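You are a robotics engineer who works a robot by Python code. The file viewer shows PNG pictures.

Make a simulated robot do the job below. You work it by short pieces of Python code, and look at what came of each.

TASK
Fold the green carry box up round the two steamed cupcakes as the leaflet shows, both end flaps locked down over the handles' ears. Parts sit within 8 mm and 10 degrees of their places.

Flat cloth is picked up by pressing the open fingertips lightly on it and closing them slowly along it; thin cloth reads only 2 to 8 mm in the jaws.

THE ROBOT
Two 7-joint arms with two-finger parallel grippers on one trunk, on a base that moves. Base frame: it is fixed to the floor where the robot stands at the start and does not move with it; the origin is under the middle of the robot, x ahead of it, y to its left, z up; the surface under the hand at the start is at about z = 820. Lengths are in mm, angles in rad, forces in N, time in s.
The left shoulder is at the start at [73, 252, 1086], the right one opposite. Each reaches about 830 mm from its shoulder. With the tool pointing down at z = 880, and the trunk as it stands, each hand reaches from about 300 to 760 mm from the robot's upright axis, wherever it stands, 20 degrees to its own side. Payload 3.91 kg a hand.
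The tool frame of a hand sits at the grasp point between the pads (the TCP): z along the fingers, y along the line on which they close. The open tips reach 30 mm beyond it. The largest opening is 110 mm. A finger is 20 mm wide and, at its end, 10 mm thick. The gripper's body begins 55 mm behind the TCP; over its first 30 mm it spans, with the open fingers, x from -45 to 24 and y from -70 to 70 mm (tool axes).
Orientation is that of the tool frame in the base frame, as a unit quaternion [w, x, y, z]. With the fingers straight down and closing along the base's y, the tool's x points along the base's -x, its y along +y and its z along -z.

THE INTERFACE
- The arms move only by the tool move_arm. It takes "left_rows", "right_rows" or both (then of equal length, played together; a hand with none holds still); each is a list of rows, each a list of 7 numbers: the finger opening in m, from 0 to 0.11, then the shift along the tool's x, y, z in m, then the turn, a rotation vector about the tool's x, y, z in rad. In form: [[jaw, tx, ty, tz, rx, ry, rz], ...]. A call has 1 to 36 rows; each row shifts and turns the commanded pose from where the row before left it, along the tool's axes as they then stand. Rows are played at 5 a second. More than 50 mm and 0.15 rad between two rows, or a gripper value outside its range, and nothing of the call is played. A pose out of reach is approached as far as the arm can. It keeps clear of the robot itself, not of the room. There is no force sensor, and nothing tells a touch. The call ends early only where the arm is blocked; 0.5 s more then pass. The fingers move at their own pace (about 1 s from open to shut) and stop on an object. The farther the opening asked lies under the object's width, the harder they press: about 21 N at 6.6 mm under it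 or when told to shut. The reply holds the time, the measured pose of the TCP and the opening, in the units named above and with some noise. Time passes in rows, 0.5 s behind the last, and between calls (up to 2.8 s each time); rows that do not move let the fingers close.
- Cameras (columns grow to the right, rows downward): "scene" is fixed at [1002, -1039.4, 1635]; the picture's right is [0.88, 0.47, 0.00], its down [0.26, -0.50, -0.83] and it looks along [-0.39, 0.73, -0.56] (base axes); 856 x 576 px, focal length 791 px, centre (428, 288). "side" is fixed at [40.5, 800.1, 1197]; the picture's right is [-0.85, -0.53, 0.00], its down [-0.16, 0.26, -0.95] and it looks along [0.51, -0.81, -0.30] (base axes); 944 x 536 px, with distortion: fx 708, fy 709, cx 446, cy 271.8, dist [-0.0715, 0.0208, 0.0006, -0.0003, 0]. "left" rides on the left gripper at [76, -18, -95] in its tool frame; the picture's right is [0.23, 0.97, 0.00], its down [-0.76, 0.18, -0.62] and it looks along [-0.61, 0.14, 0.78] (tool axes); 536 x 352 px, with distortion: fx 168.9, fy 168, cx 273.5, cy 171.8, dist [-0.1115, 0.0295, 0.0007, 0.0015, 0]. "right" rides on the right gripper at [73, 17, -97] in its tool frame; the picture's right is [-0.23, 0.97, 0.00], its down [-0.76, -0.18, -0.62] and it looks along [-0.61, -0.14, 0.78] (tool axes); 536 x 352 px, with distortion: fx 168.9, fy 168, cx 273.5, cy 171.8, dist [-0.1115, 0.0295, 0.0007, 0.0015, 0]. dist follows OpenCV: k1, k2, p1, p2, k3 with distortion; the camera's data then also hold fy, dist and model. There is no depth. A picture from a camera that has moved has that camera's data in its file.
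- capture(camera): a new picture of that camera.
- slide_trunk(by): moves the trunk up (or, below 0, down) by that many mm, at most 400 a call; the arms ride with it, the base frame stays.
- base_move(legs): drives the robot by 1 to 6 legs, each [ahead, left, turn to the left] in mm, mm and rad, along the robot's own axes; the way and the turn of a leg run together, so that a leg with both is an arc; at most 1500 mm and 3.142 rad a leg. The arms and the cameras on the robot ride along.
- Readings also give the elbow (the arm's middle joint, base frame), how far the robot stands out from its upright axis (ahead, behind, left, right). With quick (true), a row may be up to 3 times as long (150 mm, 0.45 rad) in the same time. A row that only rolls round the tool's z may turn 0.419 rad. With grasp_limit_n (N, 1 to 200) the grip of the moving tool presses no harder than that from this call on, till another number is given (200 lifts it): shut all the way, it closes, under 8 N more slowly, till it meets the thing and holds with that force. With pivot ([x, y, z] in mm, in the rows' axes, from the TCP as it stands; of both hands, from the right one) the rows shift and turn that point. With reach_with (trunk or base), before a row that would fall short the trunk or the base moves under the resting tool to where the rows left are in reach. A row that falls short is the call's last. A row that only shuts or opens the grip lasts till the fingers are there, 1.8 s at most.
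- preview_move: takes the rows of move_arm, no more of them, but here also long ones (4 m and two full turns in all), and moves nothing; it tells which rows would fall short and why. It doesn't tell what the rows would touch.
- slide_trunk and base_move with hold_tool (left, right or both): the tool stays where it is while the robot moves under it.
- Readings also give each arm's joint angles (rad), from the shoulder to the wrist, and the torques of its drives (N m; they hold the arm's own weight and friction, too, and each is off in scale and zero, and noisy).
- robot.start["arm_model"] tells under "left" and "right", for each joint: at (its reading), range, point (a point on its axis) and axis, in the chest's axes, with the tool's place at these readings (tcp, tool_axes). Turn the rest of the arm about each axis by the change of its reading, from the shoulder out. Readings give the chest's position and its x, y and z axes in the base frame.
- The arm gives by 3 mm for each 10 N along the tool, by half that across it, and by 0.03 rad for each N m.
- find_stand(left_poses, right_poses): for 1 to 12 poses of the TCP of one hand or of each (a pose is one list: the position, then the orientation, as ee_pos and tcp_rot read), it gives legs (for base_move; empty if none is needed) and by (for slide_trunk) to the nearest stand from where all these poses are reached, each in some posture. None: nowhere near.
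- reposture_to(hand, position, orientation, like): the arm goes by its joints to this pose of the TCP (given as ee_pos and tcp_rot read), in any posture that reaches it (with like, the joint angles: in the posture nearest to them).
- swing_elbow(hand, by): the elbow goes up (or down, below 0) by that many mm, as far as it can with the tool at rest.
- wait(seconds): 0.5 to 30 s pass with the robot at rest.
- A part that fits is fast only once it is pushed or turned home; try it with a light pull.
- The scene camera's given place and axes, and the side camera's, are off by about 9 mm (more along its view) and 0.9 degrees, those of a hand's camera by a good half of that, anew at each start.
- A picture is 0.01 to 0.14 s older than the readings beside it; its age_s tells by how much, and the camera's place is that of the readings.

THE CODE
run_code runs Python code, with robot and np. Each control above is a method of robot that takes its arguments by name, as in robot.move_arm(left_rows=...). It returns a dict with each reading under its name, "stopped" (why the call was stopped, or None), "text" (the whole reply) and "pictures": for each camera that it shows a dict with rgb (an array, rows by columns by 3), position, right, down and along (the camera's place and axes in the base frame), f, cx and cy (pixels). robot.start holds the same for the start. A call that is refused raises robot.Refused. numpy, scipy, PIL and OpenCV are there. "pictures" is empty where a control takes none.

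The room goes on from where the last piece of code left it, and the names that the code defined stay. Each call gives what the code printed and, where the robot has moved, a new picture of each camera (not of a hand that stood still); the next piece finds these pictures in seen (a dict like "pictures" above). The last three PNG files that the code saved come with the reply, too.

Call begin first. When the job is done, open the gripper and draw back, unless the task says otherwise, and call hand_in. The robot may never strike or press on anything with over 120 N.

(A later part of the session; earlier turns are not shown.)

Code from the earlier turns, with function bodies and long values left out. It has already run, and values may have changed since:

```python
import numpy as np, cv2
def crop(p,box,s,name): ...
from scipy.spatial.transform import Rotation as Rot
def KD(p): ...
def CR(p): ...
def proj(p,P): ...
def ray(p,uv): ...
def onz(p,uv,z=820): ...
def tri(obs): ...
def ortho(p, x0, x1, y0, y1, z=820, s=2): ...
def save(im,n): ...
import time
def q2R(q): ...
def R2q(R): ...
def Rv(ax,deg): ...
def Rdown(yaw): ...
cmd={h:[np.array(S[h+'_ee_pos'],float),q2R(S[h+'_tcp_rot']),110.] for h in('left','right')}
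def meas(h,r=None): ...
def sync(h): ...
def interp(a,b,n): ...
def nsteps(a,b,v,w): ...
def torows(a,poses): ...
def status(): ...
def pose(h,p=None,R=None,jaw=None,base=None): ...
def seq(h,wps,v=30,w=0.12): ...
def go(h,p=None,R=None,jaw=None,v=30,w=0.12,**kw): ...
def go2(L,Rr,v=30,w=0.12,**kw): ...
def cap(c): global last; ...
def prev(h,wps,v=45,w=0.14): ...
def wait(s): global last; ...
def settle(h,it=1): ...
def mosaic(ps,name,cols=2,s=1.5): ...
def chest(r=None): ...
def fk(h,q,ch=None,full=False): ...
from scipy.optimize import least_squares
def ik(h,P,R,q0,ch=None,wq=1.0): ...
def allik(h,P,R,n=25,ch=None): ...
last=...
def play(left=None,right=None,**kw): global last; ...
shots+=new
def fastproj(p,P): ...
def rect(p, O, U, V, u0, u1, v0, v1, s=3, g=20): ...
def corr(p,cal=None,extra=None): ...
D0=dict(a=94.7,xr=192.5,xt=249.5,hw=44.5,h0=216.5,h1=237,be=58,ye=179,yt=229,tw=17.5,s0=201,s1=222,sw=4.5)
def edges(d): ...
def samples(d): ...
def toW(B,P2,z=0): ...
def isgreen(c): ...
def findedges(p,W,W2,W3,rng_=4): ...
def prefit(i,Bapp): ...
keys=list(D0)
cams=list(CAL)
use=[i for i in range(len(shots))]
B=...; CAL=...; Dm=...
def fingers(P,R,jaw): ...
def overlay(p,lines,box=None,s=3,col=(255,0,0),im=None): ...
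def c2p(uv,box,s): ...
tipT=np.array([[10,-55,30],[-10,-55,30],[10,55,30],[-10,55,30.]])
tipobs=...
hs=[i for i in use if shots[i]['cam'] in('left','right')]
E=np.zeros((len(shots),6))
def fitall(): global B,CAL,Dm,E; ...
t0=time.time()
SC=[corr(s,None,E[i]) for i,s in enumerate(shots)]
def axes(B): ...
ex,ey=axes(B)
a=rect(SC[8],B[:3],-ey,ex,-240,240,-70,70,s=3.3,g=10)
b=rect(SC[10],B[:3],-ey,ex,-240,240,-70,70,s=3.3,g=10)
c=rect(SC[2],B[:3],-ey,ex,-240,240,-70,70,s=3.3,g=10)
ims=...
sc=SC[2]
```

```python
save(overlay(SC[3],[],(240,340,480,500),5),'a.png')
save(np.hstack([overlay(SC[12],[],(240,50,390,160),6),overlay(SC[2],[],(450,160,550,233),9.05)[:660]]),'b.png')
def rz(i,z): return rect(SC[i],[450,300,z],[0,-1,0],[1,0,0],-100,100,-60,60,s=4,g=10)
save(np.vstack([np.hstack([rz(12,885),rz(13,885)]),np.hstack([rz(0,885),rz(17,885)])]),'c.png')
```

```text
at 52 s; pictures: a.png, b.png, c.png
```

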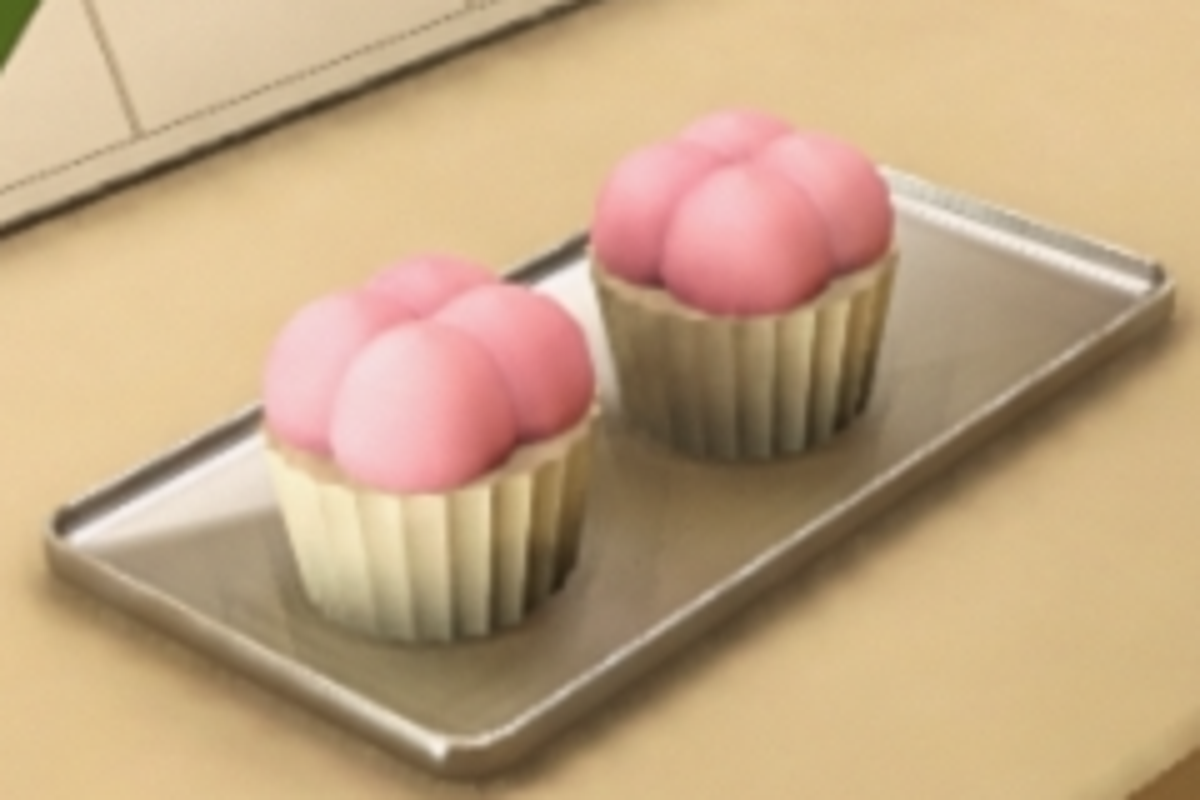

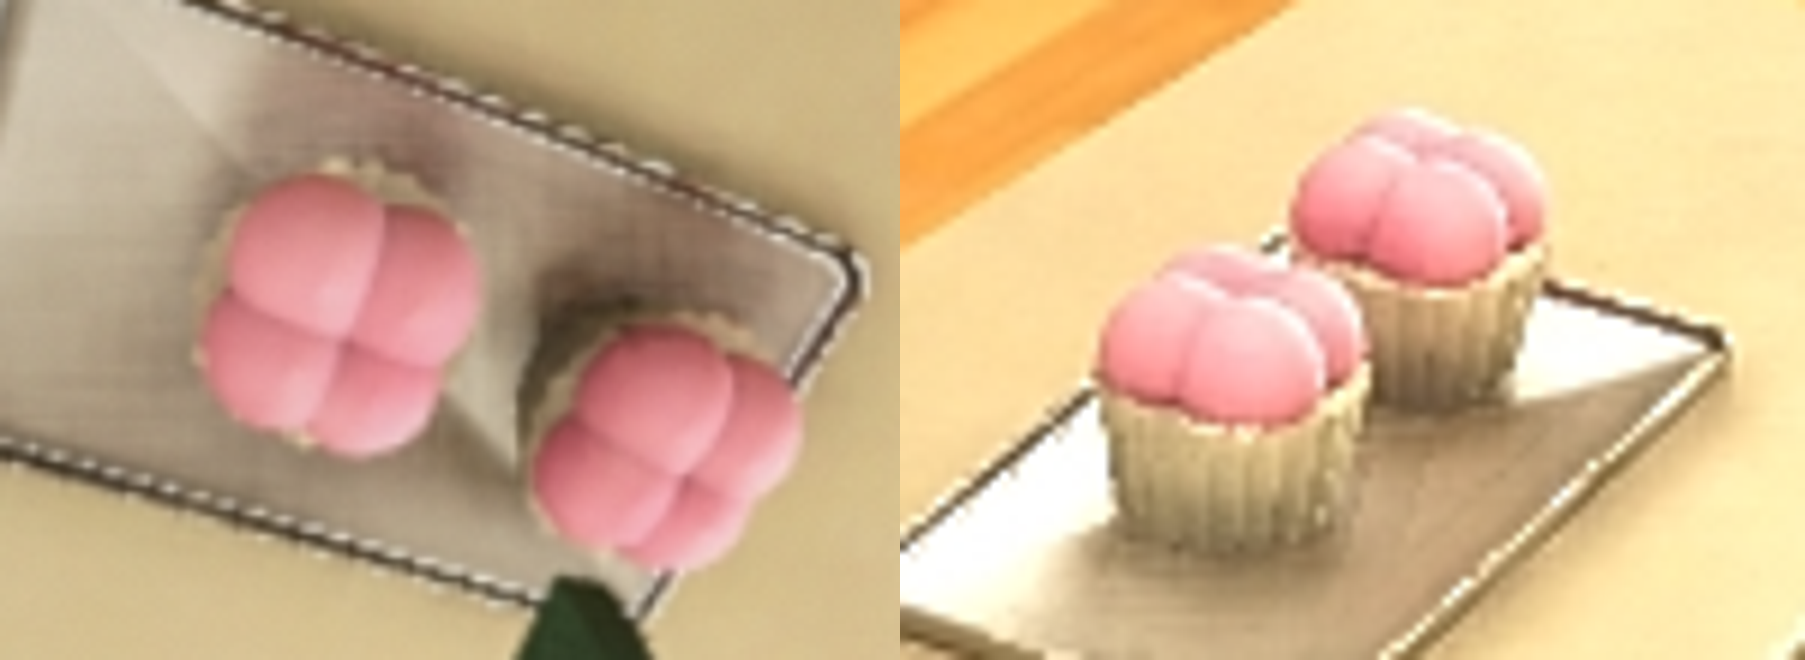

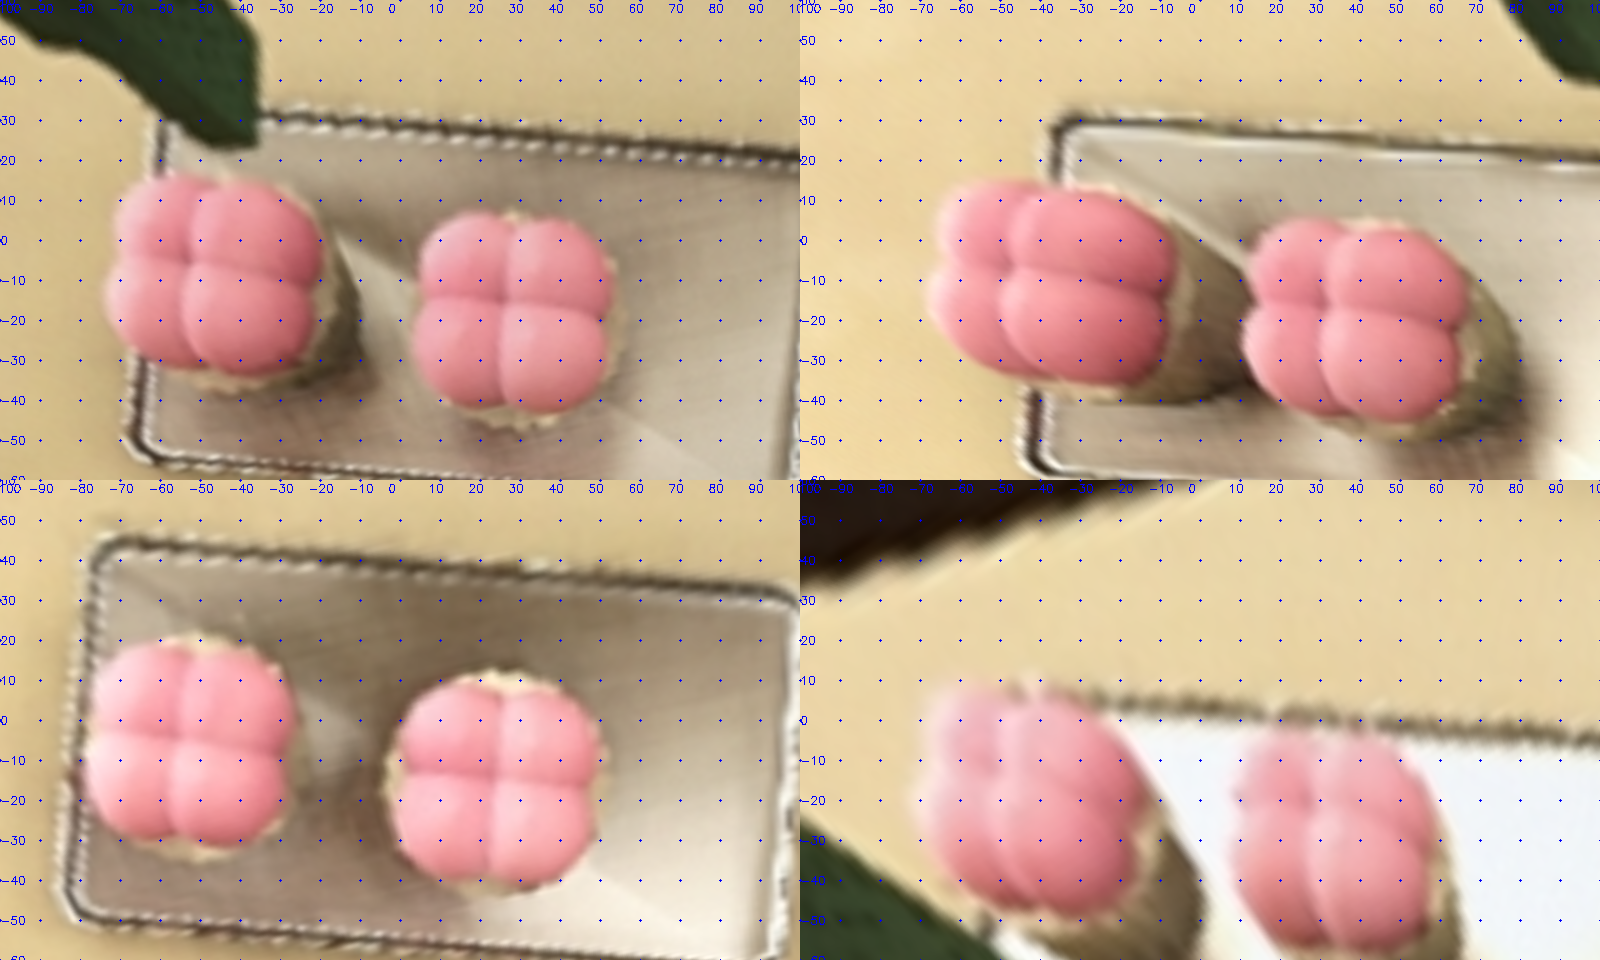

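```python
def W(u,v,z=885): return np.array([450+v,300-u,z])
oA={12:(25.75,-16.25),13:(32,-17.5),0:(24,-14.5),17:(29,-21.5)}; oB={12:(-53,-5),13:(-47.5,-7),0:(-56.25,-4),17:(-50.5,-11)}
cA=tri([(SC[i],fastproj(SC[i],W(*v))[0]) for i,v in oA.items()]); cB=tri([(SC[i],fastproj(SC[i],W(*v))[0]) for i,v in oB.items()])
print(cA,cB); cA=cA[0];cB=cB[0]
def circ(c,r,n=24):
    a=np.linspace(0,2*np.pi,n+1); P=np.array(c)+np.c_[r*np.cos(a),r*np.sin(a),0*a]; return list(zip(P[:-1],P[1:]))
L=[]
for c in(cA,cB): L+=circ([c[0],c[1],820],24)+circ([c[0],c[1],854],30)+circ([c[0],c[1],882],14)
save(overlay(SC[3],L,(240,340,480,500),5),'a.png')
save(np.hstack([overlay(SC[12],L,(240,50,390,160),6),overlay(SC[2],L,(450,160,550,233),9.05)[:660]]),'b.png')
```

```text
(array([436.4, 275.8, 874.7]), [0.4435913897097028, 0.6327039186923352, 0.13585610082774627, 0.6177512218764143]) (array([447.5, 358.8, 875. ]), [0.677912948586755, 0.7490788655417472, 0.30403372636526577, 0.33025439492473707])
at 52 s; pictures: a.png, b.png
```

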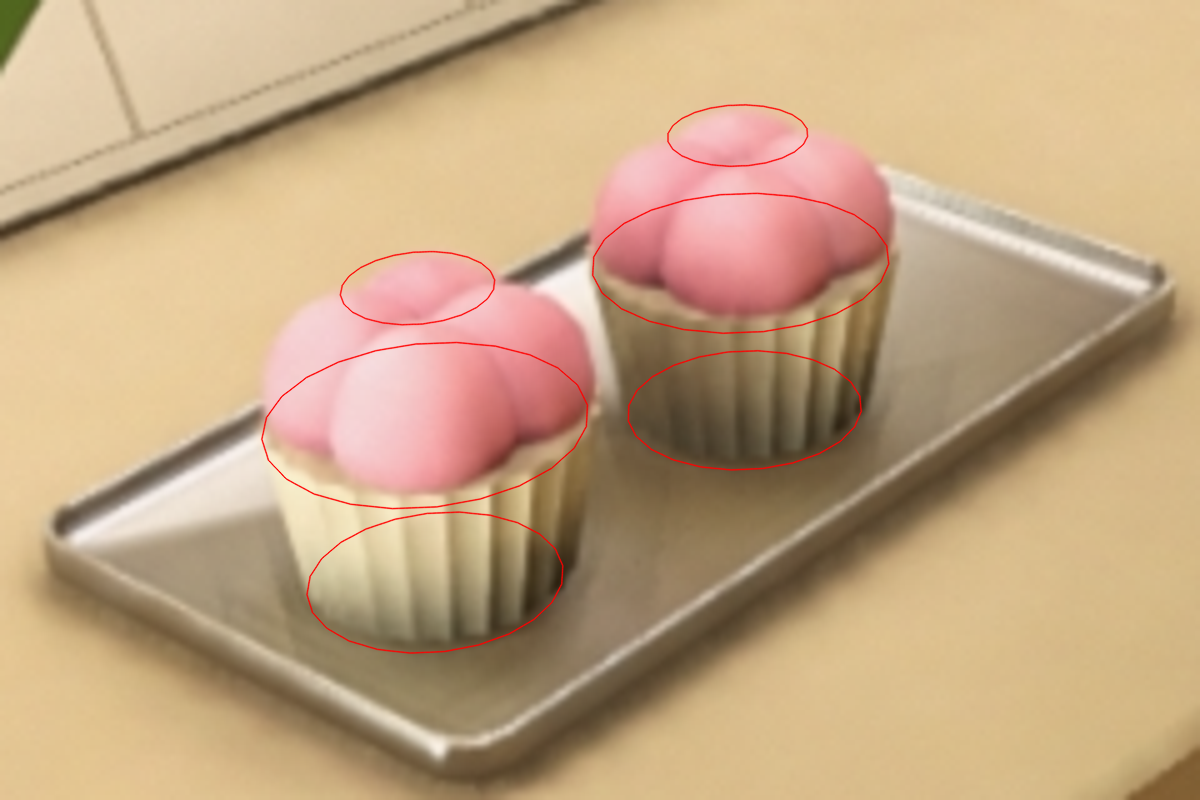

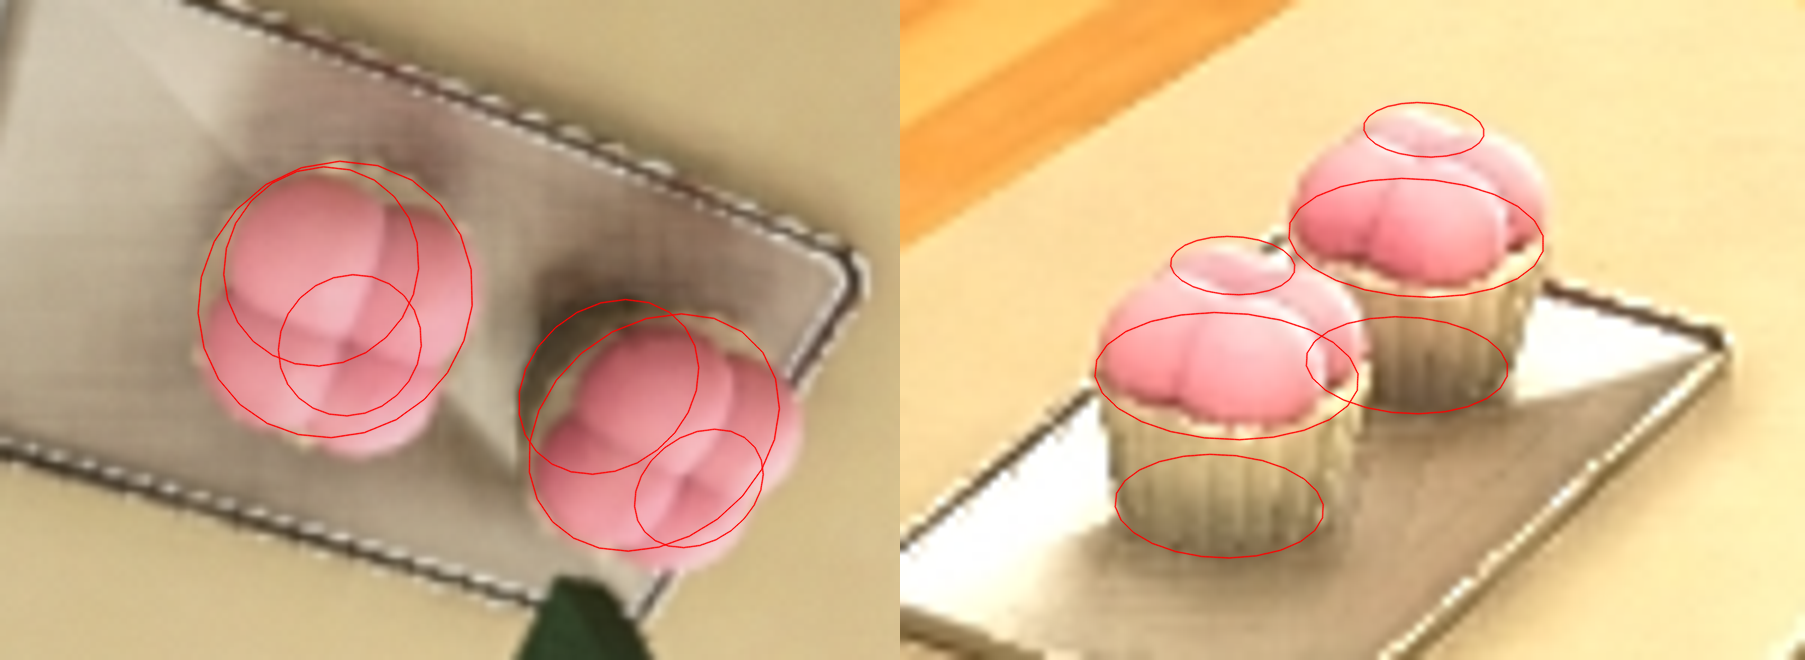

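```python
print('cabinet floor',onz(sc,[[137,372],[0,455],[270,245],[550,95]],0))
print('cabinet top?',[onz(sc,[[84,108]],z)[0] for z in(850,900,950)])
ringL=toW(B,[0,44])[0]; ringR=toW(B,[0,-44])[0]; print(ringL,ringR)
def P7(p,R): return [float(x) for x in p]+R2q(R)
r=robot.find_stand(left_poses=[P7([cA[0],cA[1],865],Rdown(83)),P7([cB[0],cB[1],865],Rdown(83)),P7([*ringL[:2],865],Rdown(57.5)),P7([*ringR[:2],865],Rdown(57.5)),P7([*ringR[:2],960],Rdown(57.5))],right_poses=[P7([743,-386,850],Rdown(-32.5)),P7([355,-138,850],Rdown(-32.5))])
print(r['text'])
```

```text
cabinet floor [[-672.4  185.4    0. ]
 [-748.9 -251.6   -0. ]
 [-769.   989.8   -0. ]
 [-372.8 3013.1    0. ]]
cabinet top? [array([-674.4,  237.1,  850. ]), array([-568.2,  155.3,  900. ]), array([-462. ,   73.5,  950. ])]
[ 572.4 -224.6  819.4] [ 525.2 -298.8  819.4]
legs: None
by: None
at 52 s; pictures: scene, side
```

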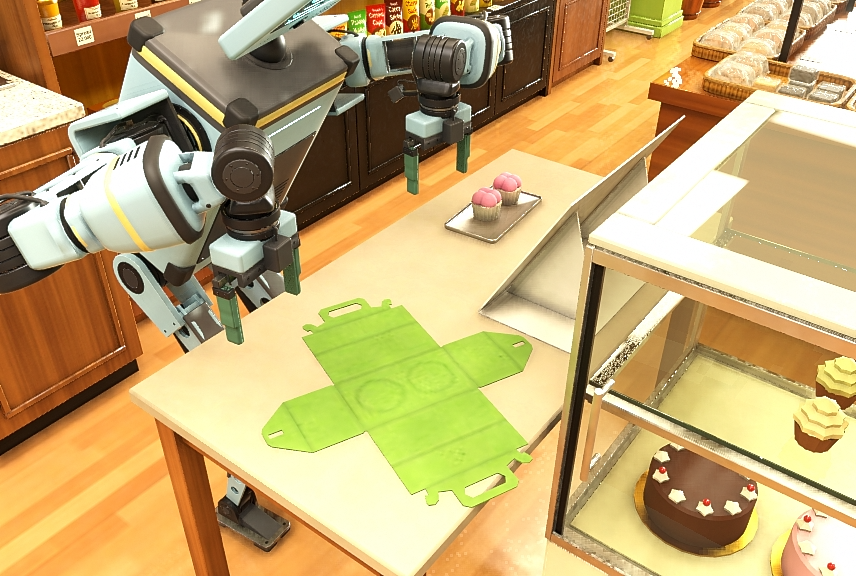

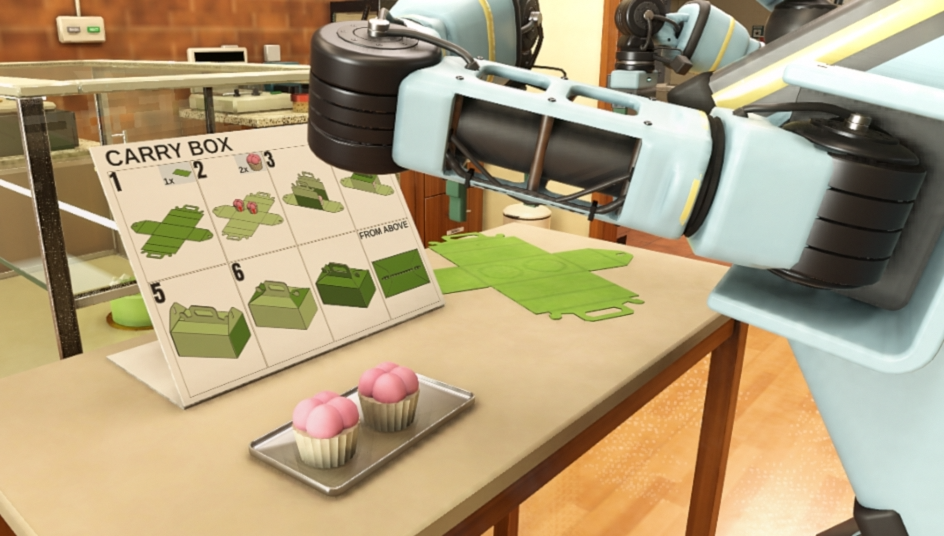

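```python
def capc(c): return corr(cap(c))
def Bp(x,y,z): return toW(B,[[x,y,z]])[0]
def fine(h,p,R=None,n=2,tol=0.5):
    for i in range(n):
        wait(0.5); m,Rm=meas(h); e=np.array(p)-m
        Rn=cmd[h][1] if R is None else R@Rm.T@cmd[h][1]
        ang=0 if R is None else np.degrees(np.linalg.norm(Rot.from_matrix(R@Rm.T).as_rotvec()))
        if np.abs(e).max()<tol and ang<0.25: break
        if np.linalg.norm(e)>8: print('large error',e); break
        go(h,cmd[h][0]+e,Rn)
    return meas(h)[0]-np.array(p)
go('left',[420,290,1080],Rdown(0))
tp=Bp(-226.5,0,30+25)
print(prev('right',[(Bp(-226.5,0,150),Rdown(B[3])),(tp,None)]))
go('right',Bp(-226.5,0,150),Rdown(B[3]),98)
go('right',tp,v=15); print(fine('right',tp,Rdown(B[3]))); status()
p=capc('right')
HOUT=[(73,0),(74.5,11.5),(79.5,11),(83.5,21),(82.5,27),(75.5,30),(67,25.5),(61,13.3),(44,19.5),(44,48.5),(36,56.7)]
HOUT=HOUT+[(-y,s) for y,s in HOUT[::-1]]
HHOLE=[(26,24.2),(31.5,34),(26,44),(-26,44),(-31.5,34),(-26,24.2),(26,24.2)]
def side_pts(sg,a):  # absolute angles of wall, roof, handle from the flat outward direction
    a=np.radians(a); d=np.c_[sg*np.cos(a),0*a,np.sin(a)]
    p0=np.array([sg*55.5,0,0]); p1=p0+80*d[0]; p2=p1+54.6*d[1]; return p0,p1,p2,d
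Yv=np.array([0,1.,0]); Xv=np.array([1.,0,0])
def side_polys(sg,a):
    p0,p1,p2,d=side_pts(sg,a); w=94.2*Yv
    return [[p0-w,p0+w,p1+w,p1-w,p0-w],[p1+w,p2+w,p2-w,p1-w],[p2+y*Yv+s*d[2] for y,s in HOUT],[p2+y*Yv+s*d[2] for y,s in HHOLE]]
FOUT=[(57.8,0),(20.5,44.5),(11,50.2),(-11,50.2),(-20.5,44.5),(-57.8,0)]
SLOT=[(4.5,22),(4.5,43),(-4.5,43),(-4.5,22),(4.5,22)]
def end_pts(sg,a):
    a=np.radians(a); d=np.c_[0*a,sg*np.cos(a),np.sin(a)]
    p0=np.array([0,sg*96.,0]); return p0,p0+82*d[0],d
def end_polys(sg,a):
    p0,p1,d=end_pts(sg,a); w=57.8*Xv
    return [[p0-w,p0+w,p1+w,p1-w,p0-w],[p1+x*Xv+s*d[1] for x,s in FOUT],[p1+x*Xv+s*d[1] for x,s in SLOT]]
ST=dict(N=[0,0,0],F=[0,0,0],L=[0,0],R=[0,0])
def boxlines(B_=None,st=None,parts='NFLR'):
    B_=B if B_ is None else B_; st=st or ST; polys=[]
    if 'N' in parts: polys+=side_polys(-1,np.array(st['N'],float))
    if 'F' in parts: polys+=side_polys(1,np.array(st['F'],float))
    if 'L' in parts: polys+=end_polys(1,np.array(st['L'],float))
    if 'R' in parts: polys+=end_polys(-1,np.array(st['R'],float))
    L=[]
    for pl in polys:
        w=toW(B_,np.array(pl)); L+=list(zip(w[:-1],w[1:]))
    return L
Pm,Rm=meas('right')
save(overlay(p,boxlines()+fingers(Pm,Rm,98)+[(a-[0,0,25],b-[0,0,25]) for a,b in fingers(Pm,Rm,98) if abs(a[2]-b[2])<1],(100,30,450,260),4),'a.png')
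```

```text
BIG ERROR left 12.653853168106567 t: 54.1
left_ee_pos: [407.4, 290.6, 1079.0]
left_tcp_rot: [-0.001, -0.014, 1.0, -0.001]
left_opening: 110.1
left_joint angles: [2.377, 1.068, -1.333, 2.07, -1.201, 1.918, -2.03]
left_joint torques: [13.58, -3.54, 6.87, -1.64, 0.0, 0.09, 0.02]
left_elbow: [248.4, 529.0, 1152.1]
right_ee_pos: [429.1, -418.6, 1049.1]
right_tcp_rot: [0.0, 0.001, 1.0, 0.003]
right_opening: 110.3
right_joint angles: [2.468, 1.314, -1.555, 1.904, -1.347, 1.887, -2.515]
right_joint torques: [11.98, -3.66, 7.05, -0.88, -0.05, 0.13, 0.03]
right_elbow: [175.4, -565.6, 1133.2]
left joints allow a turn about the tool's z of: [0.873, -5.061]
trunk travel left (down, up): [-355.0, 160.0]
robot x, y, heading: [1.9, -0.0, -0.005]
stands out: [481.0, 304.0, 601.0, 633.0]
chest position: [54.3, -0.1, 1105.4]
chest axes: [[0.8646, 0.0, -0.5024], [0.0001, 1.0, 0.0001], [0.5024, -0.0001, 0.8646]]
every row is in reach
[-1.  -0.5 -0.7]
left pos [ 407.5  289.8 1078.4] err [-12.5  -0.2  -1.6] rot err [-0.   0.1  1.4] jaw 110.1 q [2.43, 1.05, -1.33, 2.05, -1.17, 1.94, -2.03] elbow [253.2, 526.2, 1146.5]
right pos [ 356.7 -140.6  873.7] err [-0.5 -1.2  0.3] rot err [-0.2 -0.2 -0.3] jaw 98.0 q [2.26, 0.7, -1.78, 2.35, -1.58, 1.41, -0.94] elbow [344.2, -449.4, 1113.1]
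t 60.3 trunk [-343.0, 171.0] base [1.9, -0.0, -0.005]
at 60 s; pictures: scene, right, left, side, a.png
```

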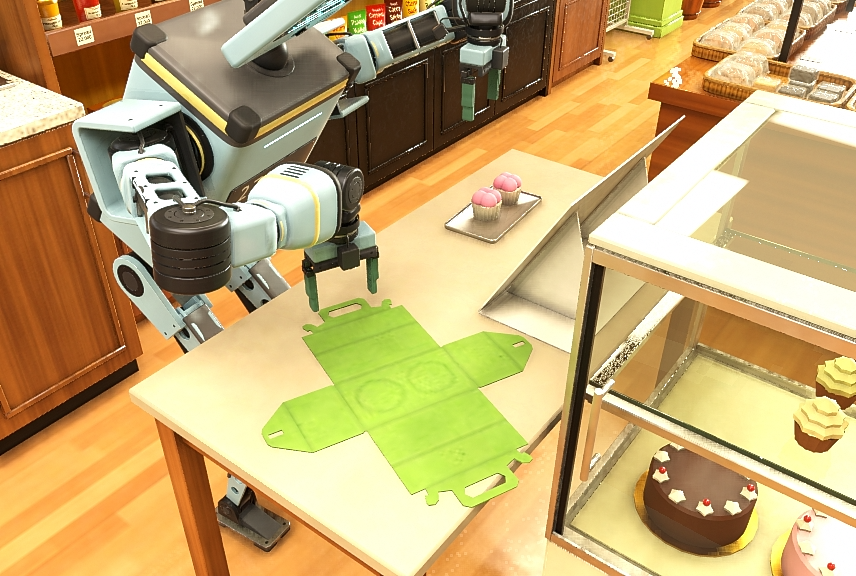

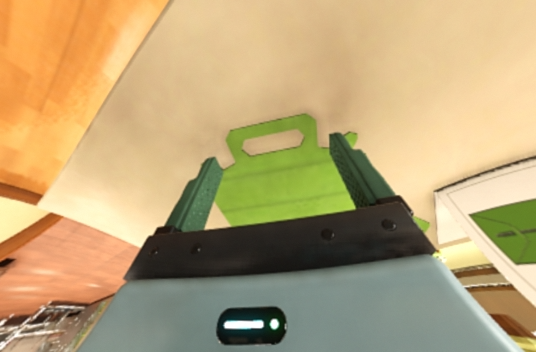

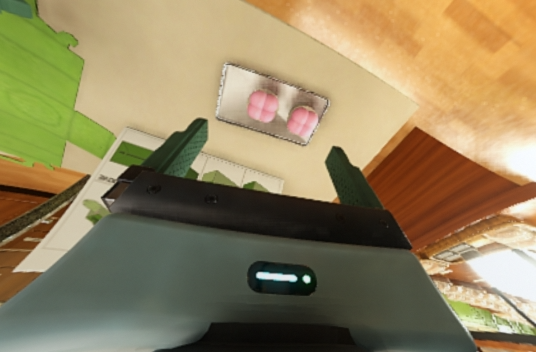

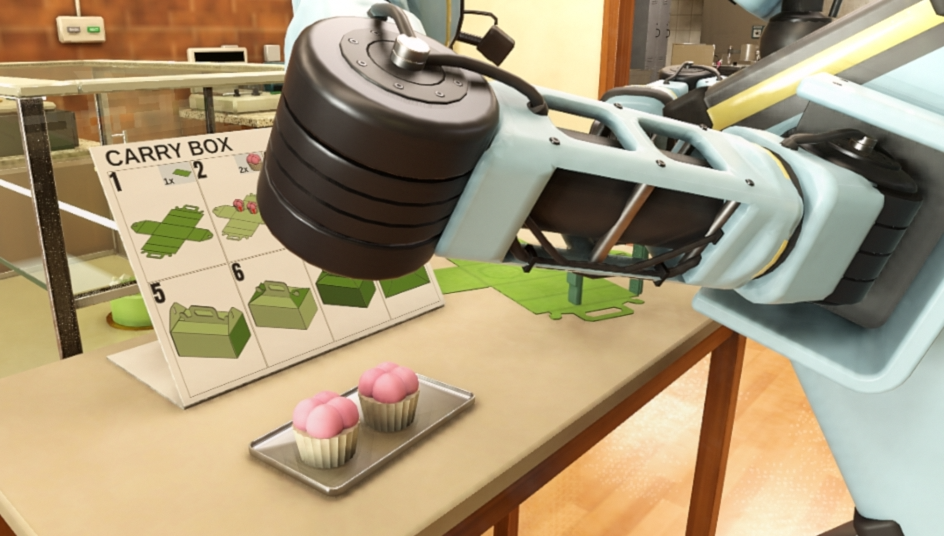

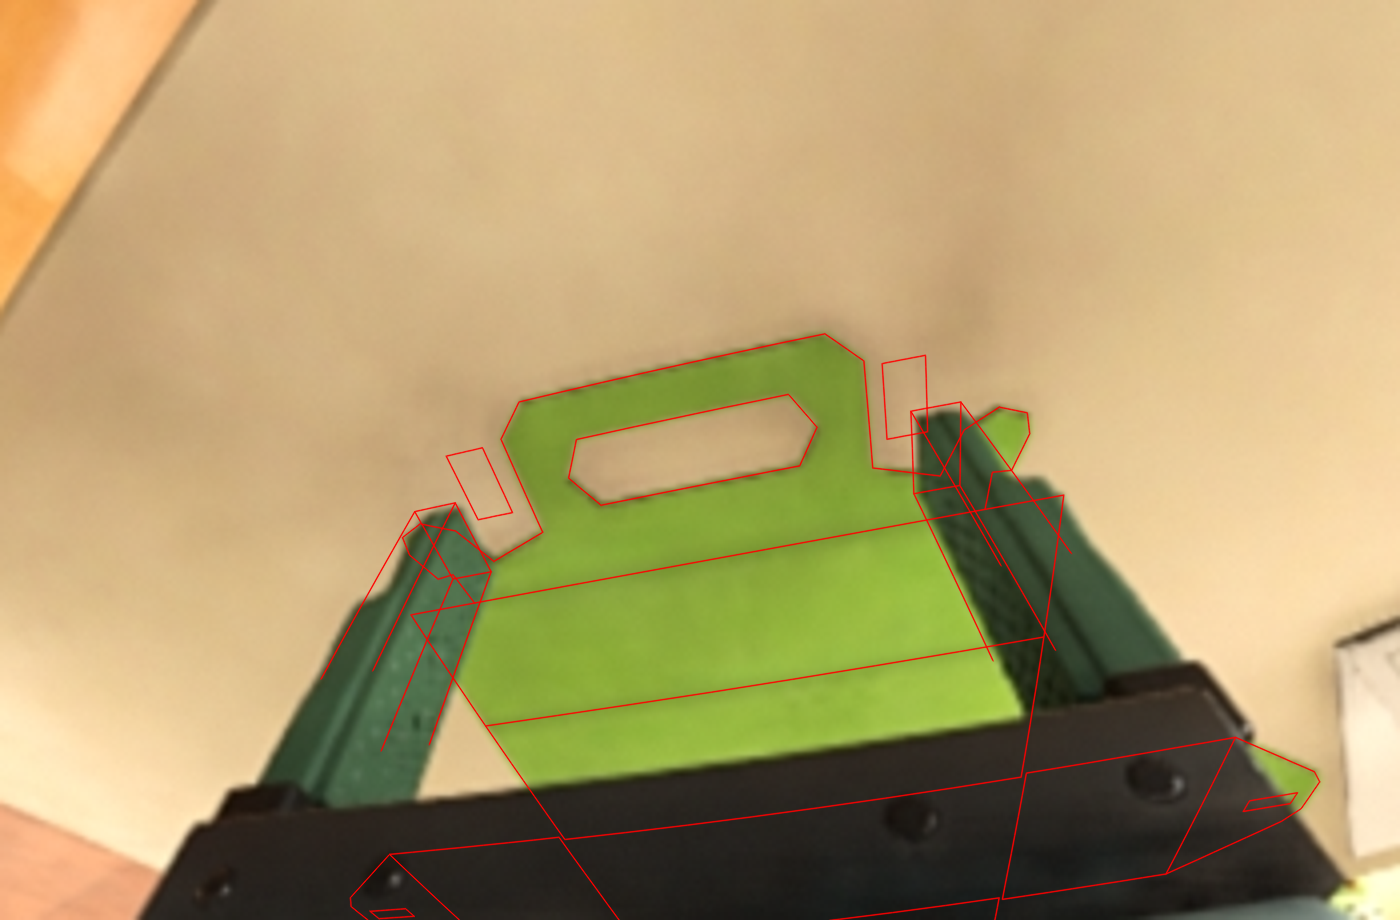

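```python
sync('left')
def jac(h):
    P,RR,pts,axs=fk(h,last[h+'_joint angles'],full=True)
    return np.cross(axs,(P-pts)/1000).T   # 3x7
def tq(h,n=3):
    global last
    T=[];Pz=[]
    for i in range(n):
        wait(0.5); T.append(last[h+'_joint torques']); Pz.append(last[h+'_ee_pos'])
    return np.mean(T,0),np.mean(Pz,0)
def force(h,t0,t1): return -np.linalg.lstsq(jac(h).T,t1-t0,rcond=None)[0]
c0=cmd['right'][0].copy()
go('right',c0+[0,0,-18],v=4)
go('right',cmd['right'][0]+[0,0,-1]); t0,p0=tq('right',2)
for k in range(12):
    go('right',cmd['right'][0]+[0,0,-1]); t1,p1=tq('right',2); F=force('right',t0,t1)
    print(round(cmd['right'][0][2],1),p1,round(p1[2]-cmd['right'][0][2],2),F)
    if F[2]>5 or (p1[2]-cmd['right'][0][2])>2.2: break
status()
```

```text
853.4 [ 356.5 -141.4  853.1] -0.26 [ 0.4 -0.9 -0. ]
852.4 [ 356.1 -139.8  851.8] -0.56 [ 0.1 -0.6 -0.4]
851.4 [ 356.6 -140.4  850.5] -0.86 [ 0.5 -0.5 -0.9]
850.4 [ 357.7 -139.4  850.6] 0.24 [-0.8 -1.3  1. ]
849.4 [ 357.7 -139.4  850.6] 1.24 [-0.2 -1.5  3. ]
848.4 [ 357.7 -139.4  850.5] 2.14 [ 0.3 -0.5  4.1]
847.4 [ 357.7 -139.4  850.5] 3.14 [-0.2 -0.6  6.9]
left pos [ 407.2  289.9 1078.4] err [-0.3  0.1  0. ] rot err [0. 0. 0.] jaw 110.1 q [2.43, 1.05, -1.33, 2.05, -1.17, 1.94, -2.03] elbow [253.2, 526.2, 1146.5]
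right pos [ 357.7 -139.4  850.5] err [ 0.5 -0.   3.1] rot err [-0.4 -0.  -0.2] jaw 97.9 q [2.2, 0.69, -1.81, 2.34, -1.65, 1.39, -0.93] elbow [344.6, -442.6, 1097.7]
t 72.7 trunk [-343.0, 171.0] base [1.9, -0.0, -0.005]
at 73 s; pictures: scene, right, side
```

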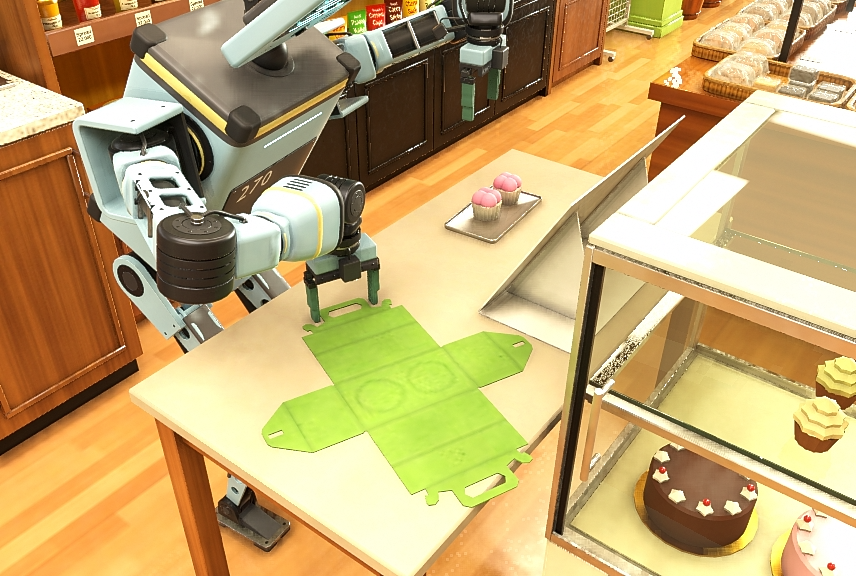

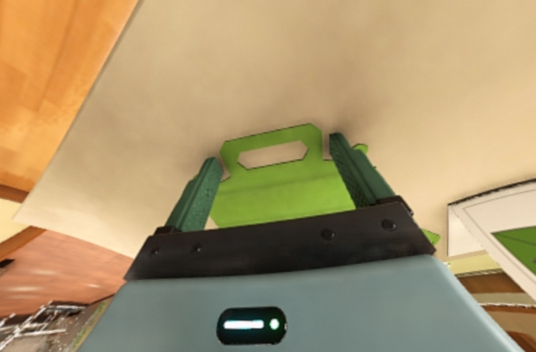

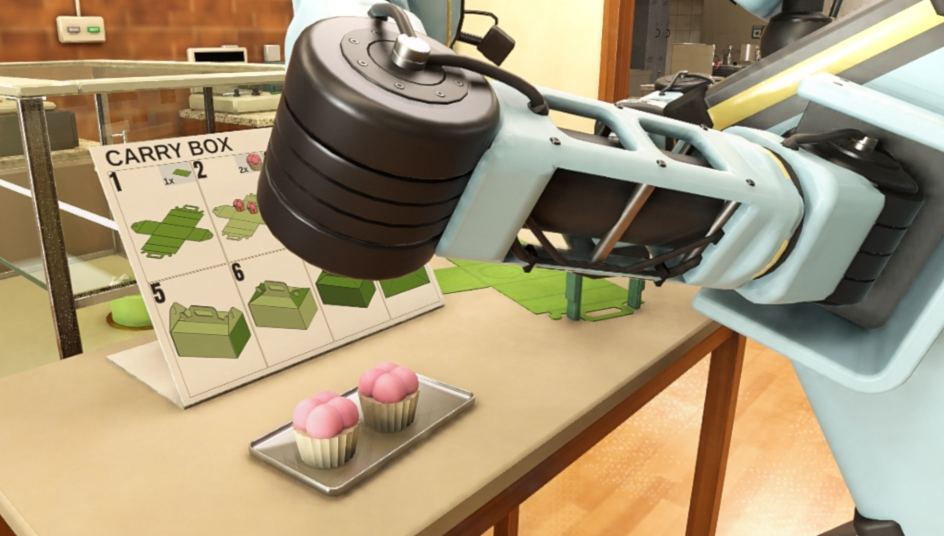

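```python
ZT=820.0
Rn=Rdown(B[3])@meas('right')[1].T@cmd['right'][1]
go('right',cmd['right'][0]+[0,0,2.2],Rn); wait(0.5)
print(meas('right')[0],np.degrees(Rot.from_matrix(meas('right')[1]@Rdown(B[3]).T).as_rotvec()))
def grip(h,jaw,n=3,**kw):
    return play(**{h:[pose(h,jaw=jaw)]*n},**kw)
grip('right',0,3,grasp_limit_n=4); print(last['right_opening']); wait(0.5); print(last['right_opening'])
status()
```

```text
[ 357.9 -139.   850.5] [ 0.   0.  -0.1]
87.1
87.2
left pos [ 407.4  289.9 1078.4] err [-0.1  0.1  0. ] rot err [0. 0. 0.] jaw 110.1 q [2.43, 1.05, -1.33, 2.05, -1.17, 1.94, -2.03] elbow [253.2, 526.2, 1146.5]
right pos [ 358.3 -138.7  850.7] err [1.1 0.7 1.1] rot err [-0.   0.3 -0.1] jaw 87.2 q [2.2, 0.7, -1.81, 2.33, -1.64, 1.39, -0.94] elbow [348.1, -442.1, 1095.9]
t 75.9 trunk [-343.0, 171.0] base [1.9, -0.0, -0.005]
at 76 s; pictures: scene, right, side
```

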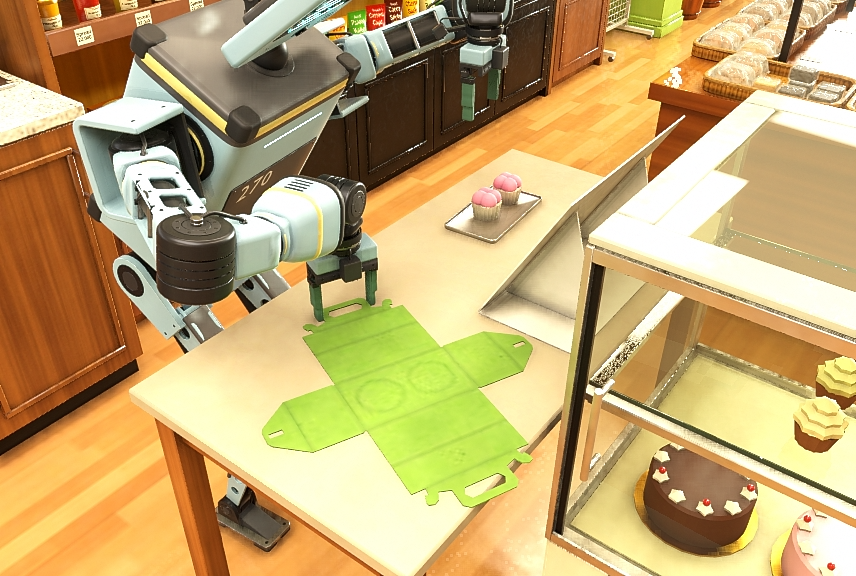

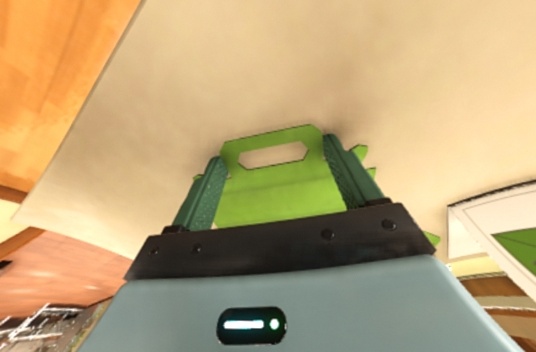

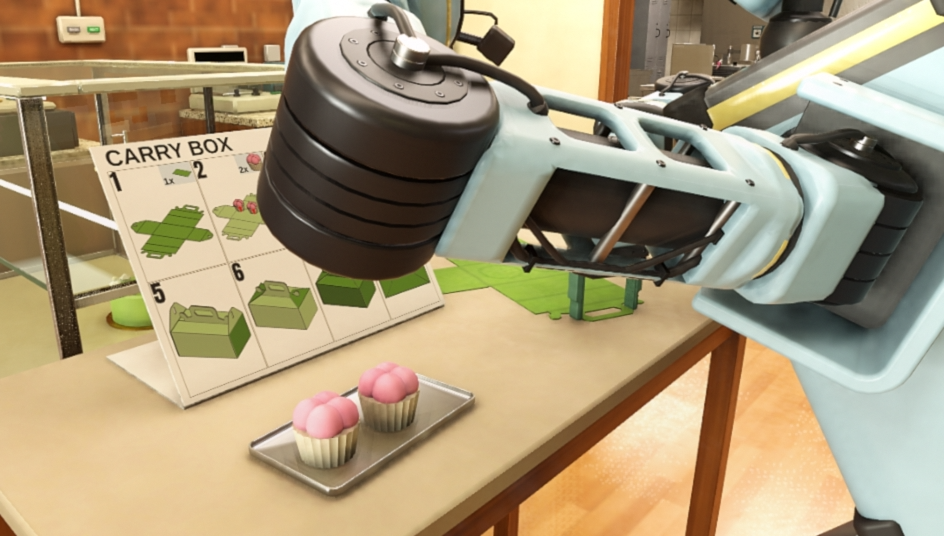

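```python
ex,ey=axes(B)
c1=cmd['right'][0].copy()
go('right',c1+[0,0,8]+0.3*ex,v=2); print(last['right_opening'])
go('right',c1+[0,0,26]+2.4*ex,v=3); print(last['right_opening'])
wait(0.5)
B[2]=821.0
def look(cs=('scene',),box=None,s=None,name='a.png',lines=None,parts='NFLR'):
    out=[]
    for c in cs:
        p=capc(c); out.append(p)
    return out
p=capc('scene'); SB=(250,270,550,530)
save(overlay(p,boxlines(),SB,4),'a.png')
```

```text
87.1
87.1
at 79 s; pictures: scene, right, side, a.png
```

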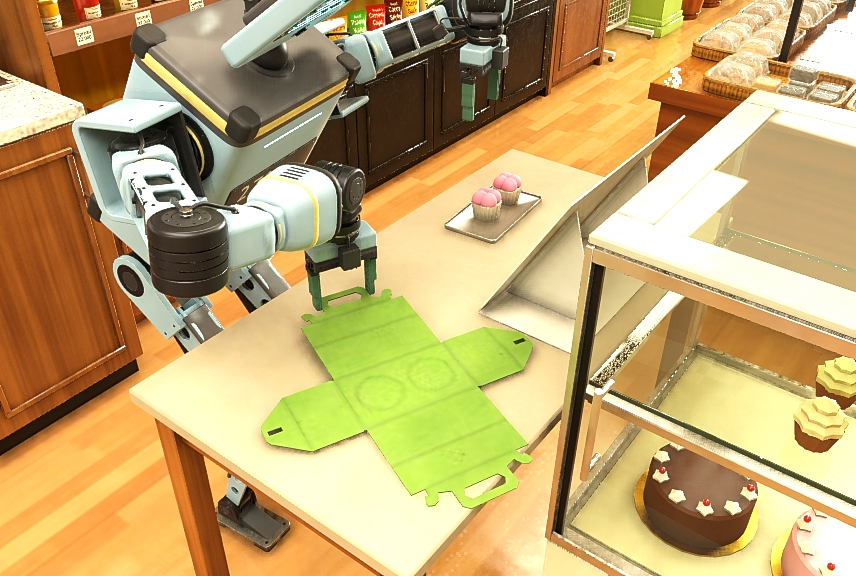

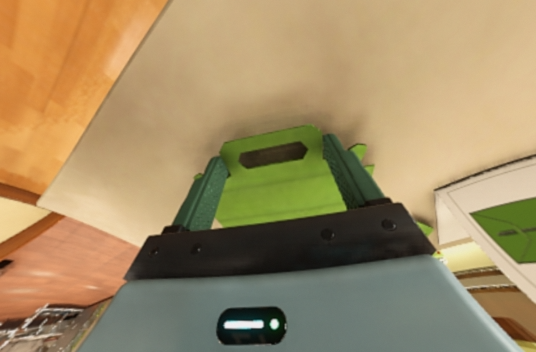

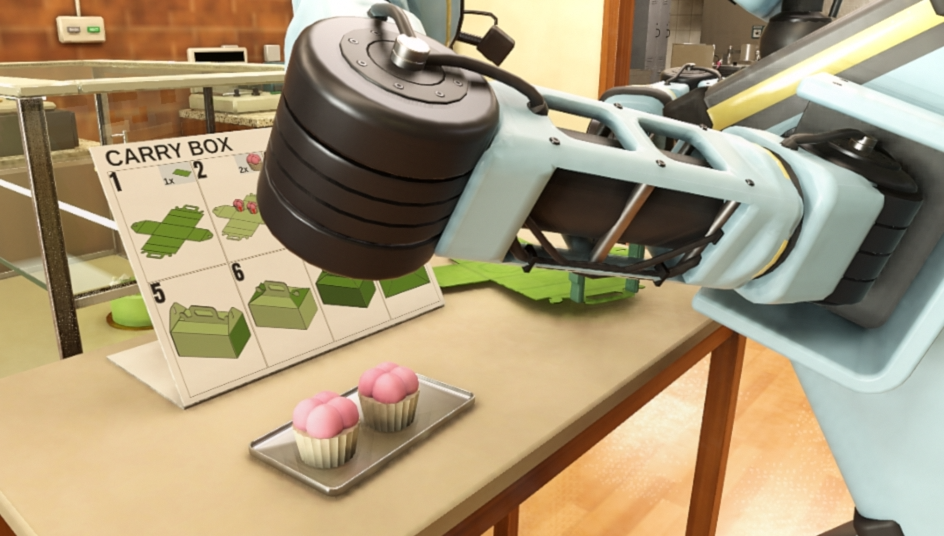

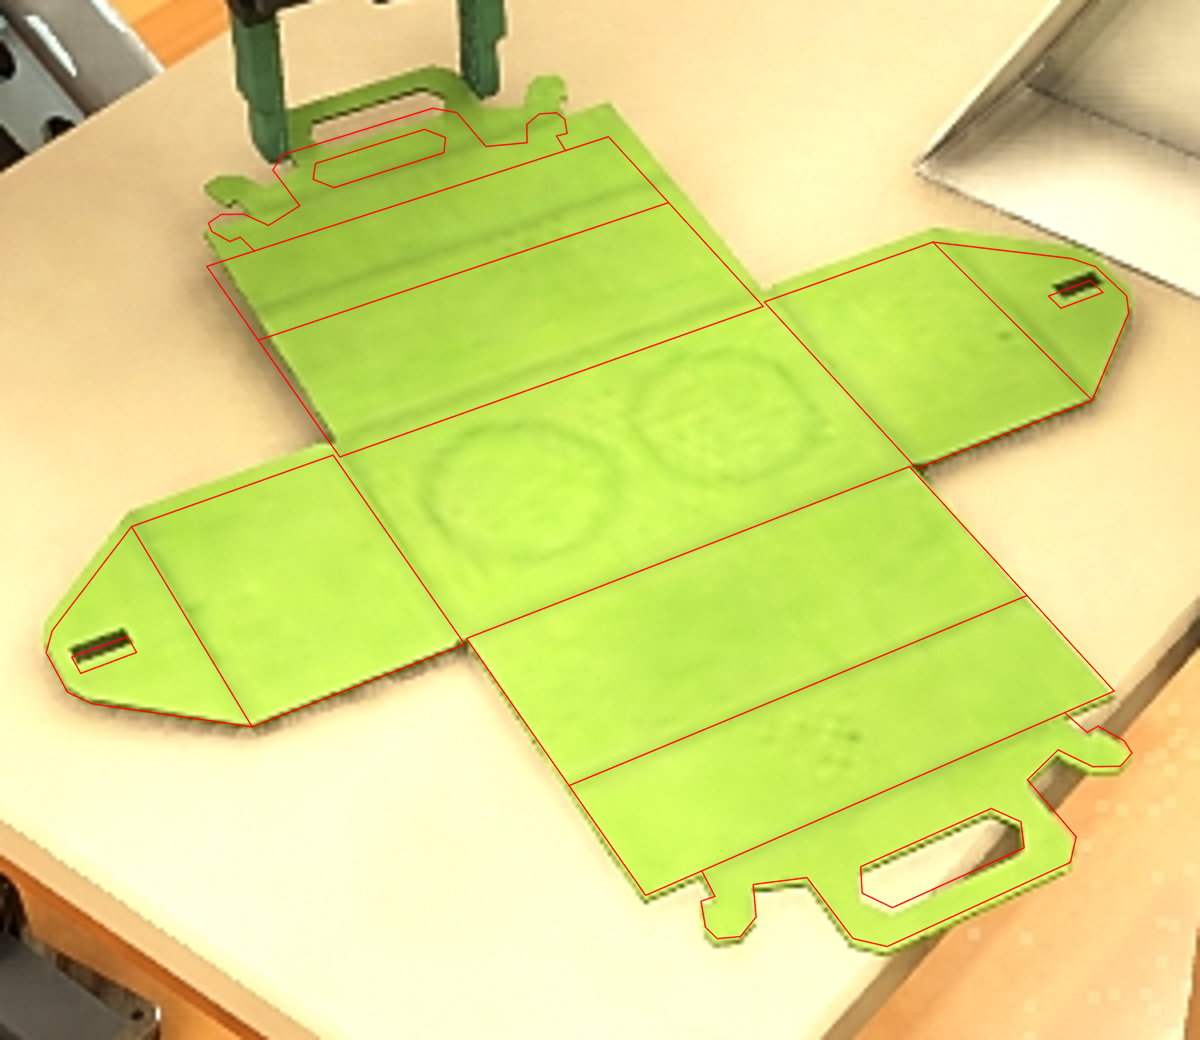

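```python
def segd(P,a,b):
    a=np.array(a,float);b=np.array(b,float);t=np.clip((P-a)@(b-a)/((b-a)@(b-a)),0,1); return np.linalg.norm(P-(a+t[:,None]*(b-a)),axis=1)
def clear(Bq):
    L=boxlines(Bq); P=np.concatenate([a[None,:2]+np.linspace(0,1,10)[:,None]*(b-a)[None,:2] for a,b in L])
    return min(segd(P,(568,-38),(750,-66)).min(),segd(P,(568,-38),(641,370)).min())
way=[np.array(B),np.array([520,-285,821,-29.]),np.array([480,-292,821,-21.]),np.array([462,-280,821,-10.])]
Bs=[a+(b-a)*t for a,b in zip(way[:-1],way[1:]) for t in np.linspace(0,1,9)[1:]]
print([round(clear(b)) for b in Bs])
poses=[[toW(b,[[-226,0,40]])[0],Rdown(b[3]),0] for b in Bs]
print(poses[-1][0])
print(robot.preview_move(right_rows=torows(cmd['right'],poses))['text'])
```

```text
[13, 16, 19, 22, 25, 28, 31, 34, 34, 35, 35, 36, 36, 37, 38, 40, 40, 39, 39, 40, 43, 46, 49, 54]
[ 239.4 -240.8  861. ]
right hand would fall short: row 10, 11, 12, 13, 14, 15, 16, 17, 18, 19, 20, 21, 22, 23, 24 (row 10: joint 4 at its end (1 is at the shoulder); short by 11.0 mm and 0.017 rad; the last pose is in reach with the trunk moved by 150.0 mm; with reach_with the robot looks for a place from which the rows are in reach)
at 79 s; pictures: scene, side
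```

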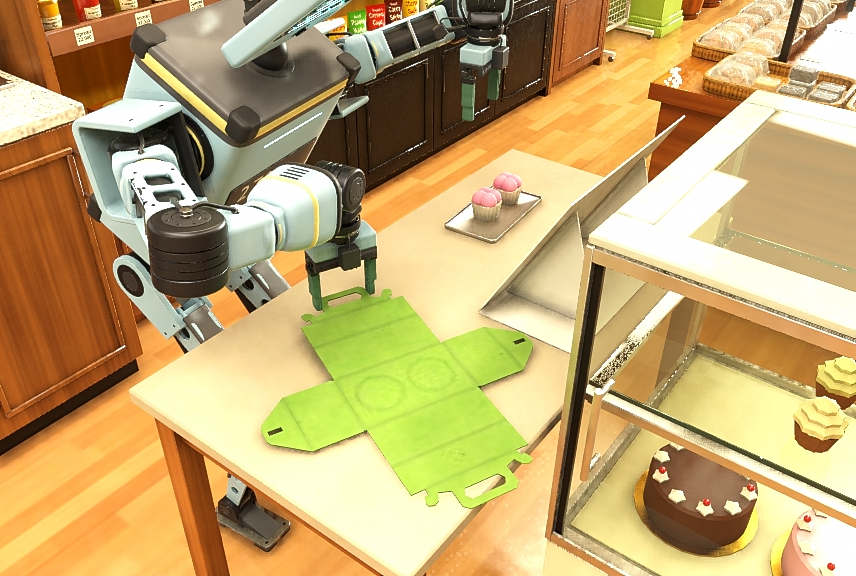

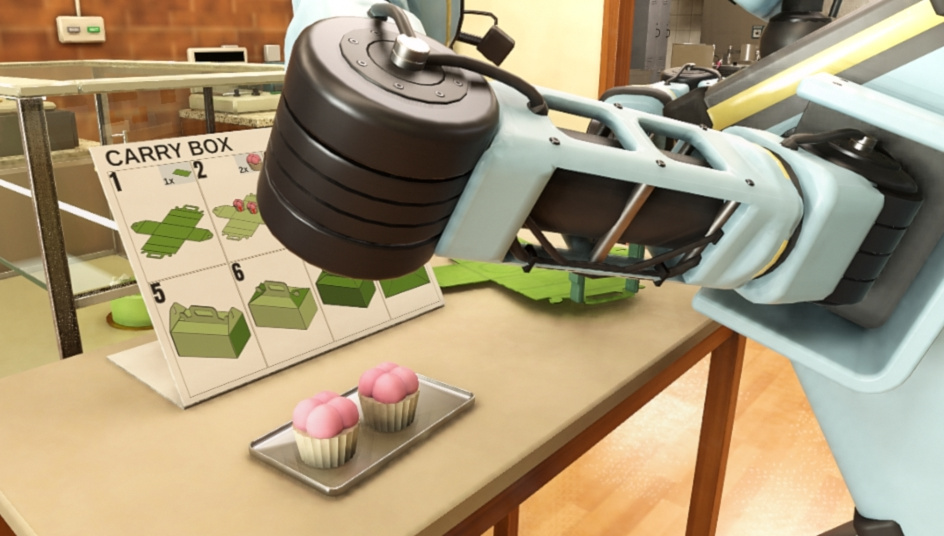

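```python
sync('right'); cmd['right'][2]=0
go('right',toW(B,[[-226,0,40]])[0],v=4)
play(right=poses[:8]); print(last['right_opening'])
last=robot.base_move(legs=[[-100,0,0]],hold_tool='right'); print(last['stopped']); status()
p=capc('scene'); save(overlay(p,boxlines(Bs[7]),(200,270,550,540),3.5),'a.png')
```

```text
76.4
None
left pos [ 307.4  289.4 1076.7] err [-100.1   -0.4   -1.7] rot err [0. 0. 0.] jaw 110.1 q [2.44, 1.05, -1.32, 2.04, -1.16, 1.96, -2.02] elbow [152.5, 524.4, 1141.8]
right pos [ 323.4 -178.3  860.3] err [ 1.1 -2.9 -0.7] rot err [ 0.3 -0.2  0.4] jaw 22.2 q [2.25, 0.79, -1.8, 2.16, -1.57, 1.4, -1.28] elbow [228.6, -468.9, 1098.5]
t 86.8 trunk [-338.0, 177.0] base [-101.4, 4.3, 0.001]
at 87 s; pictures: scene, right, left, side, a.png
```

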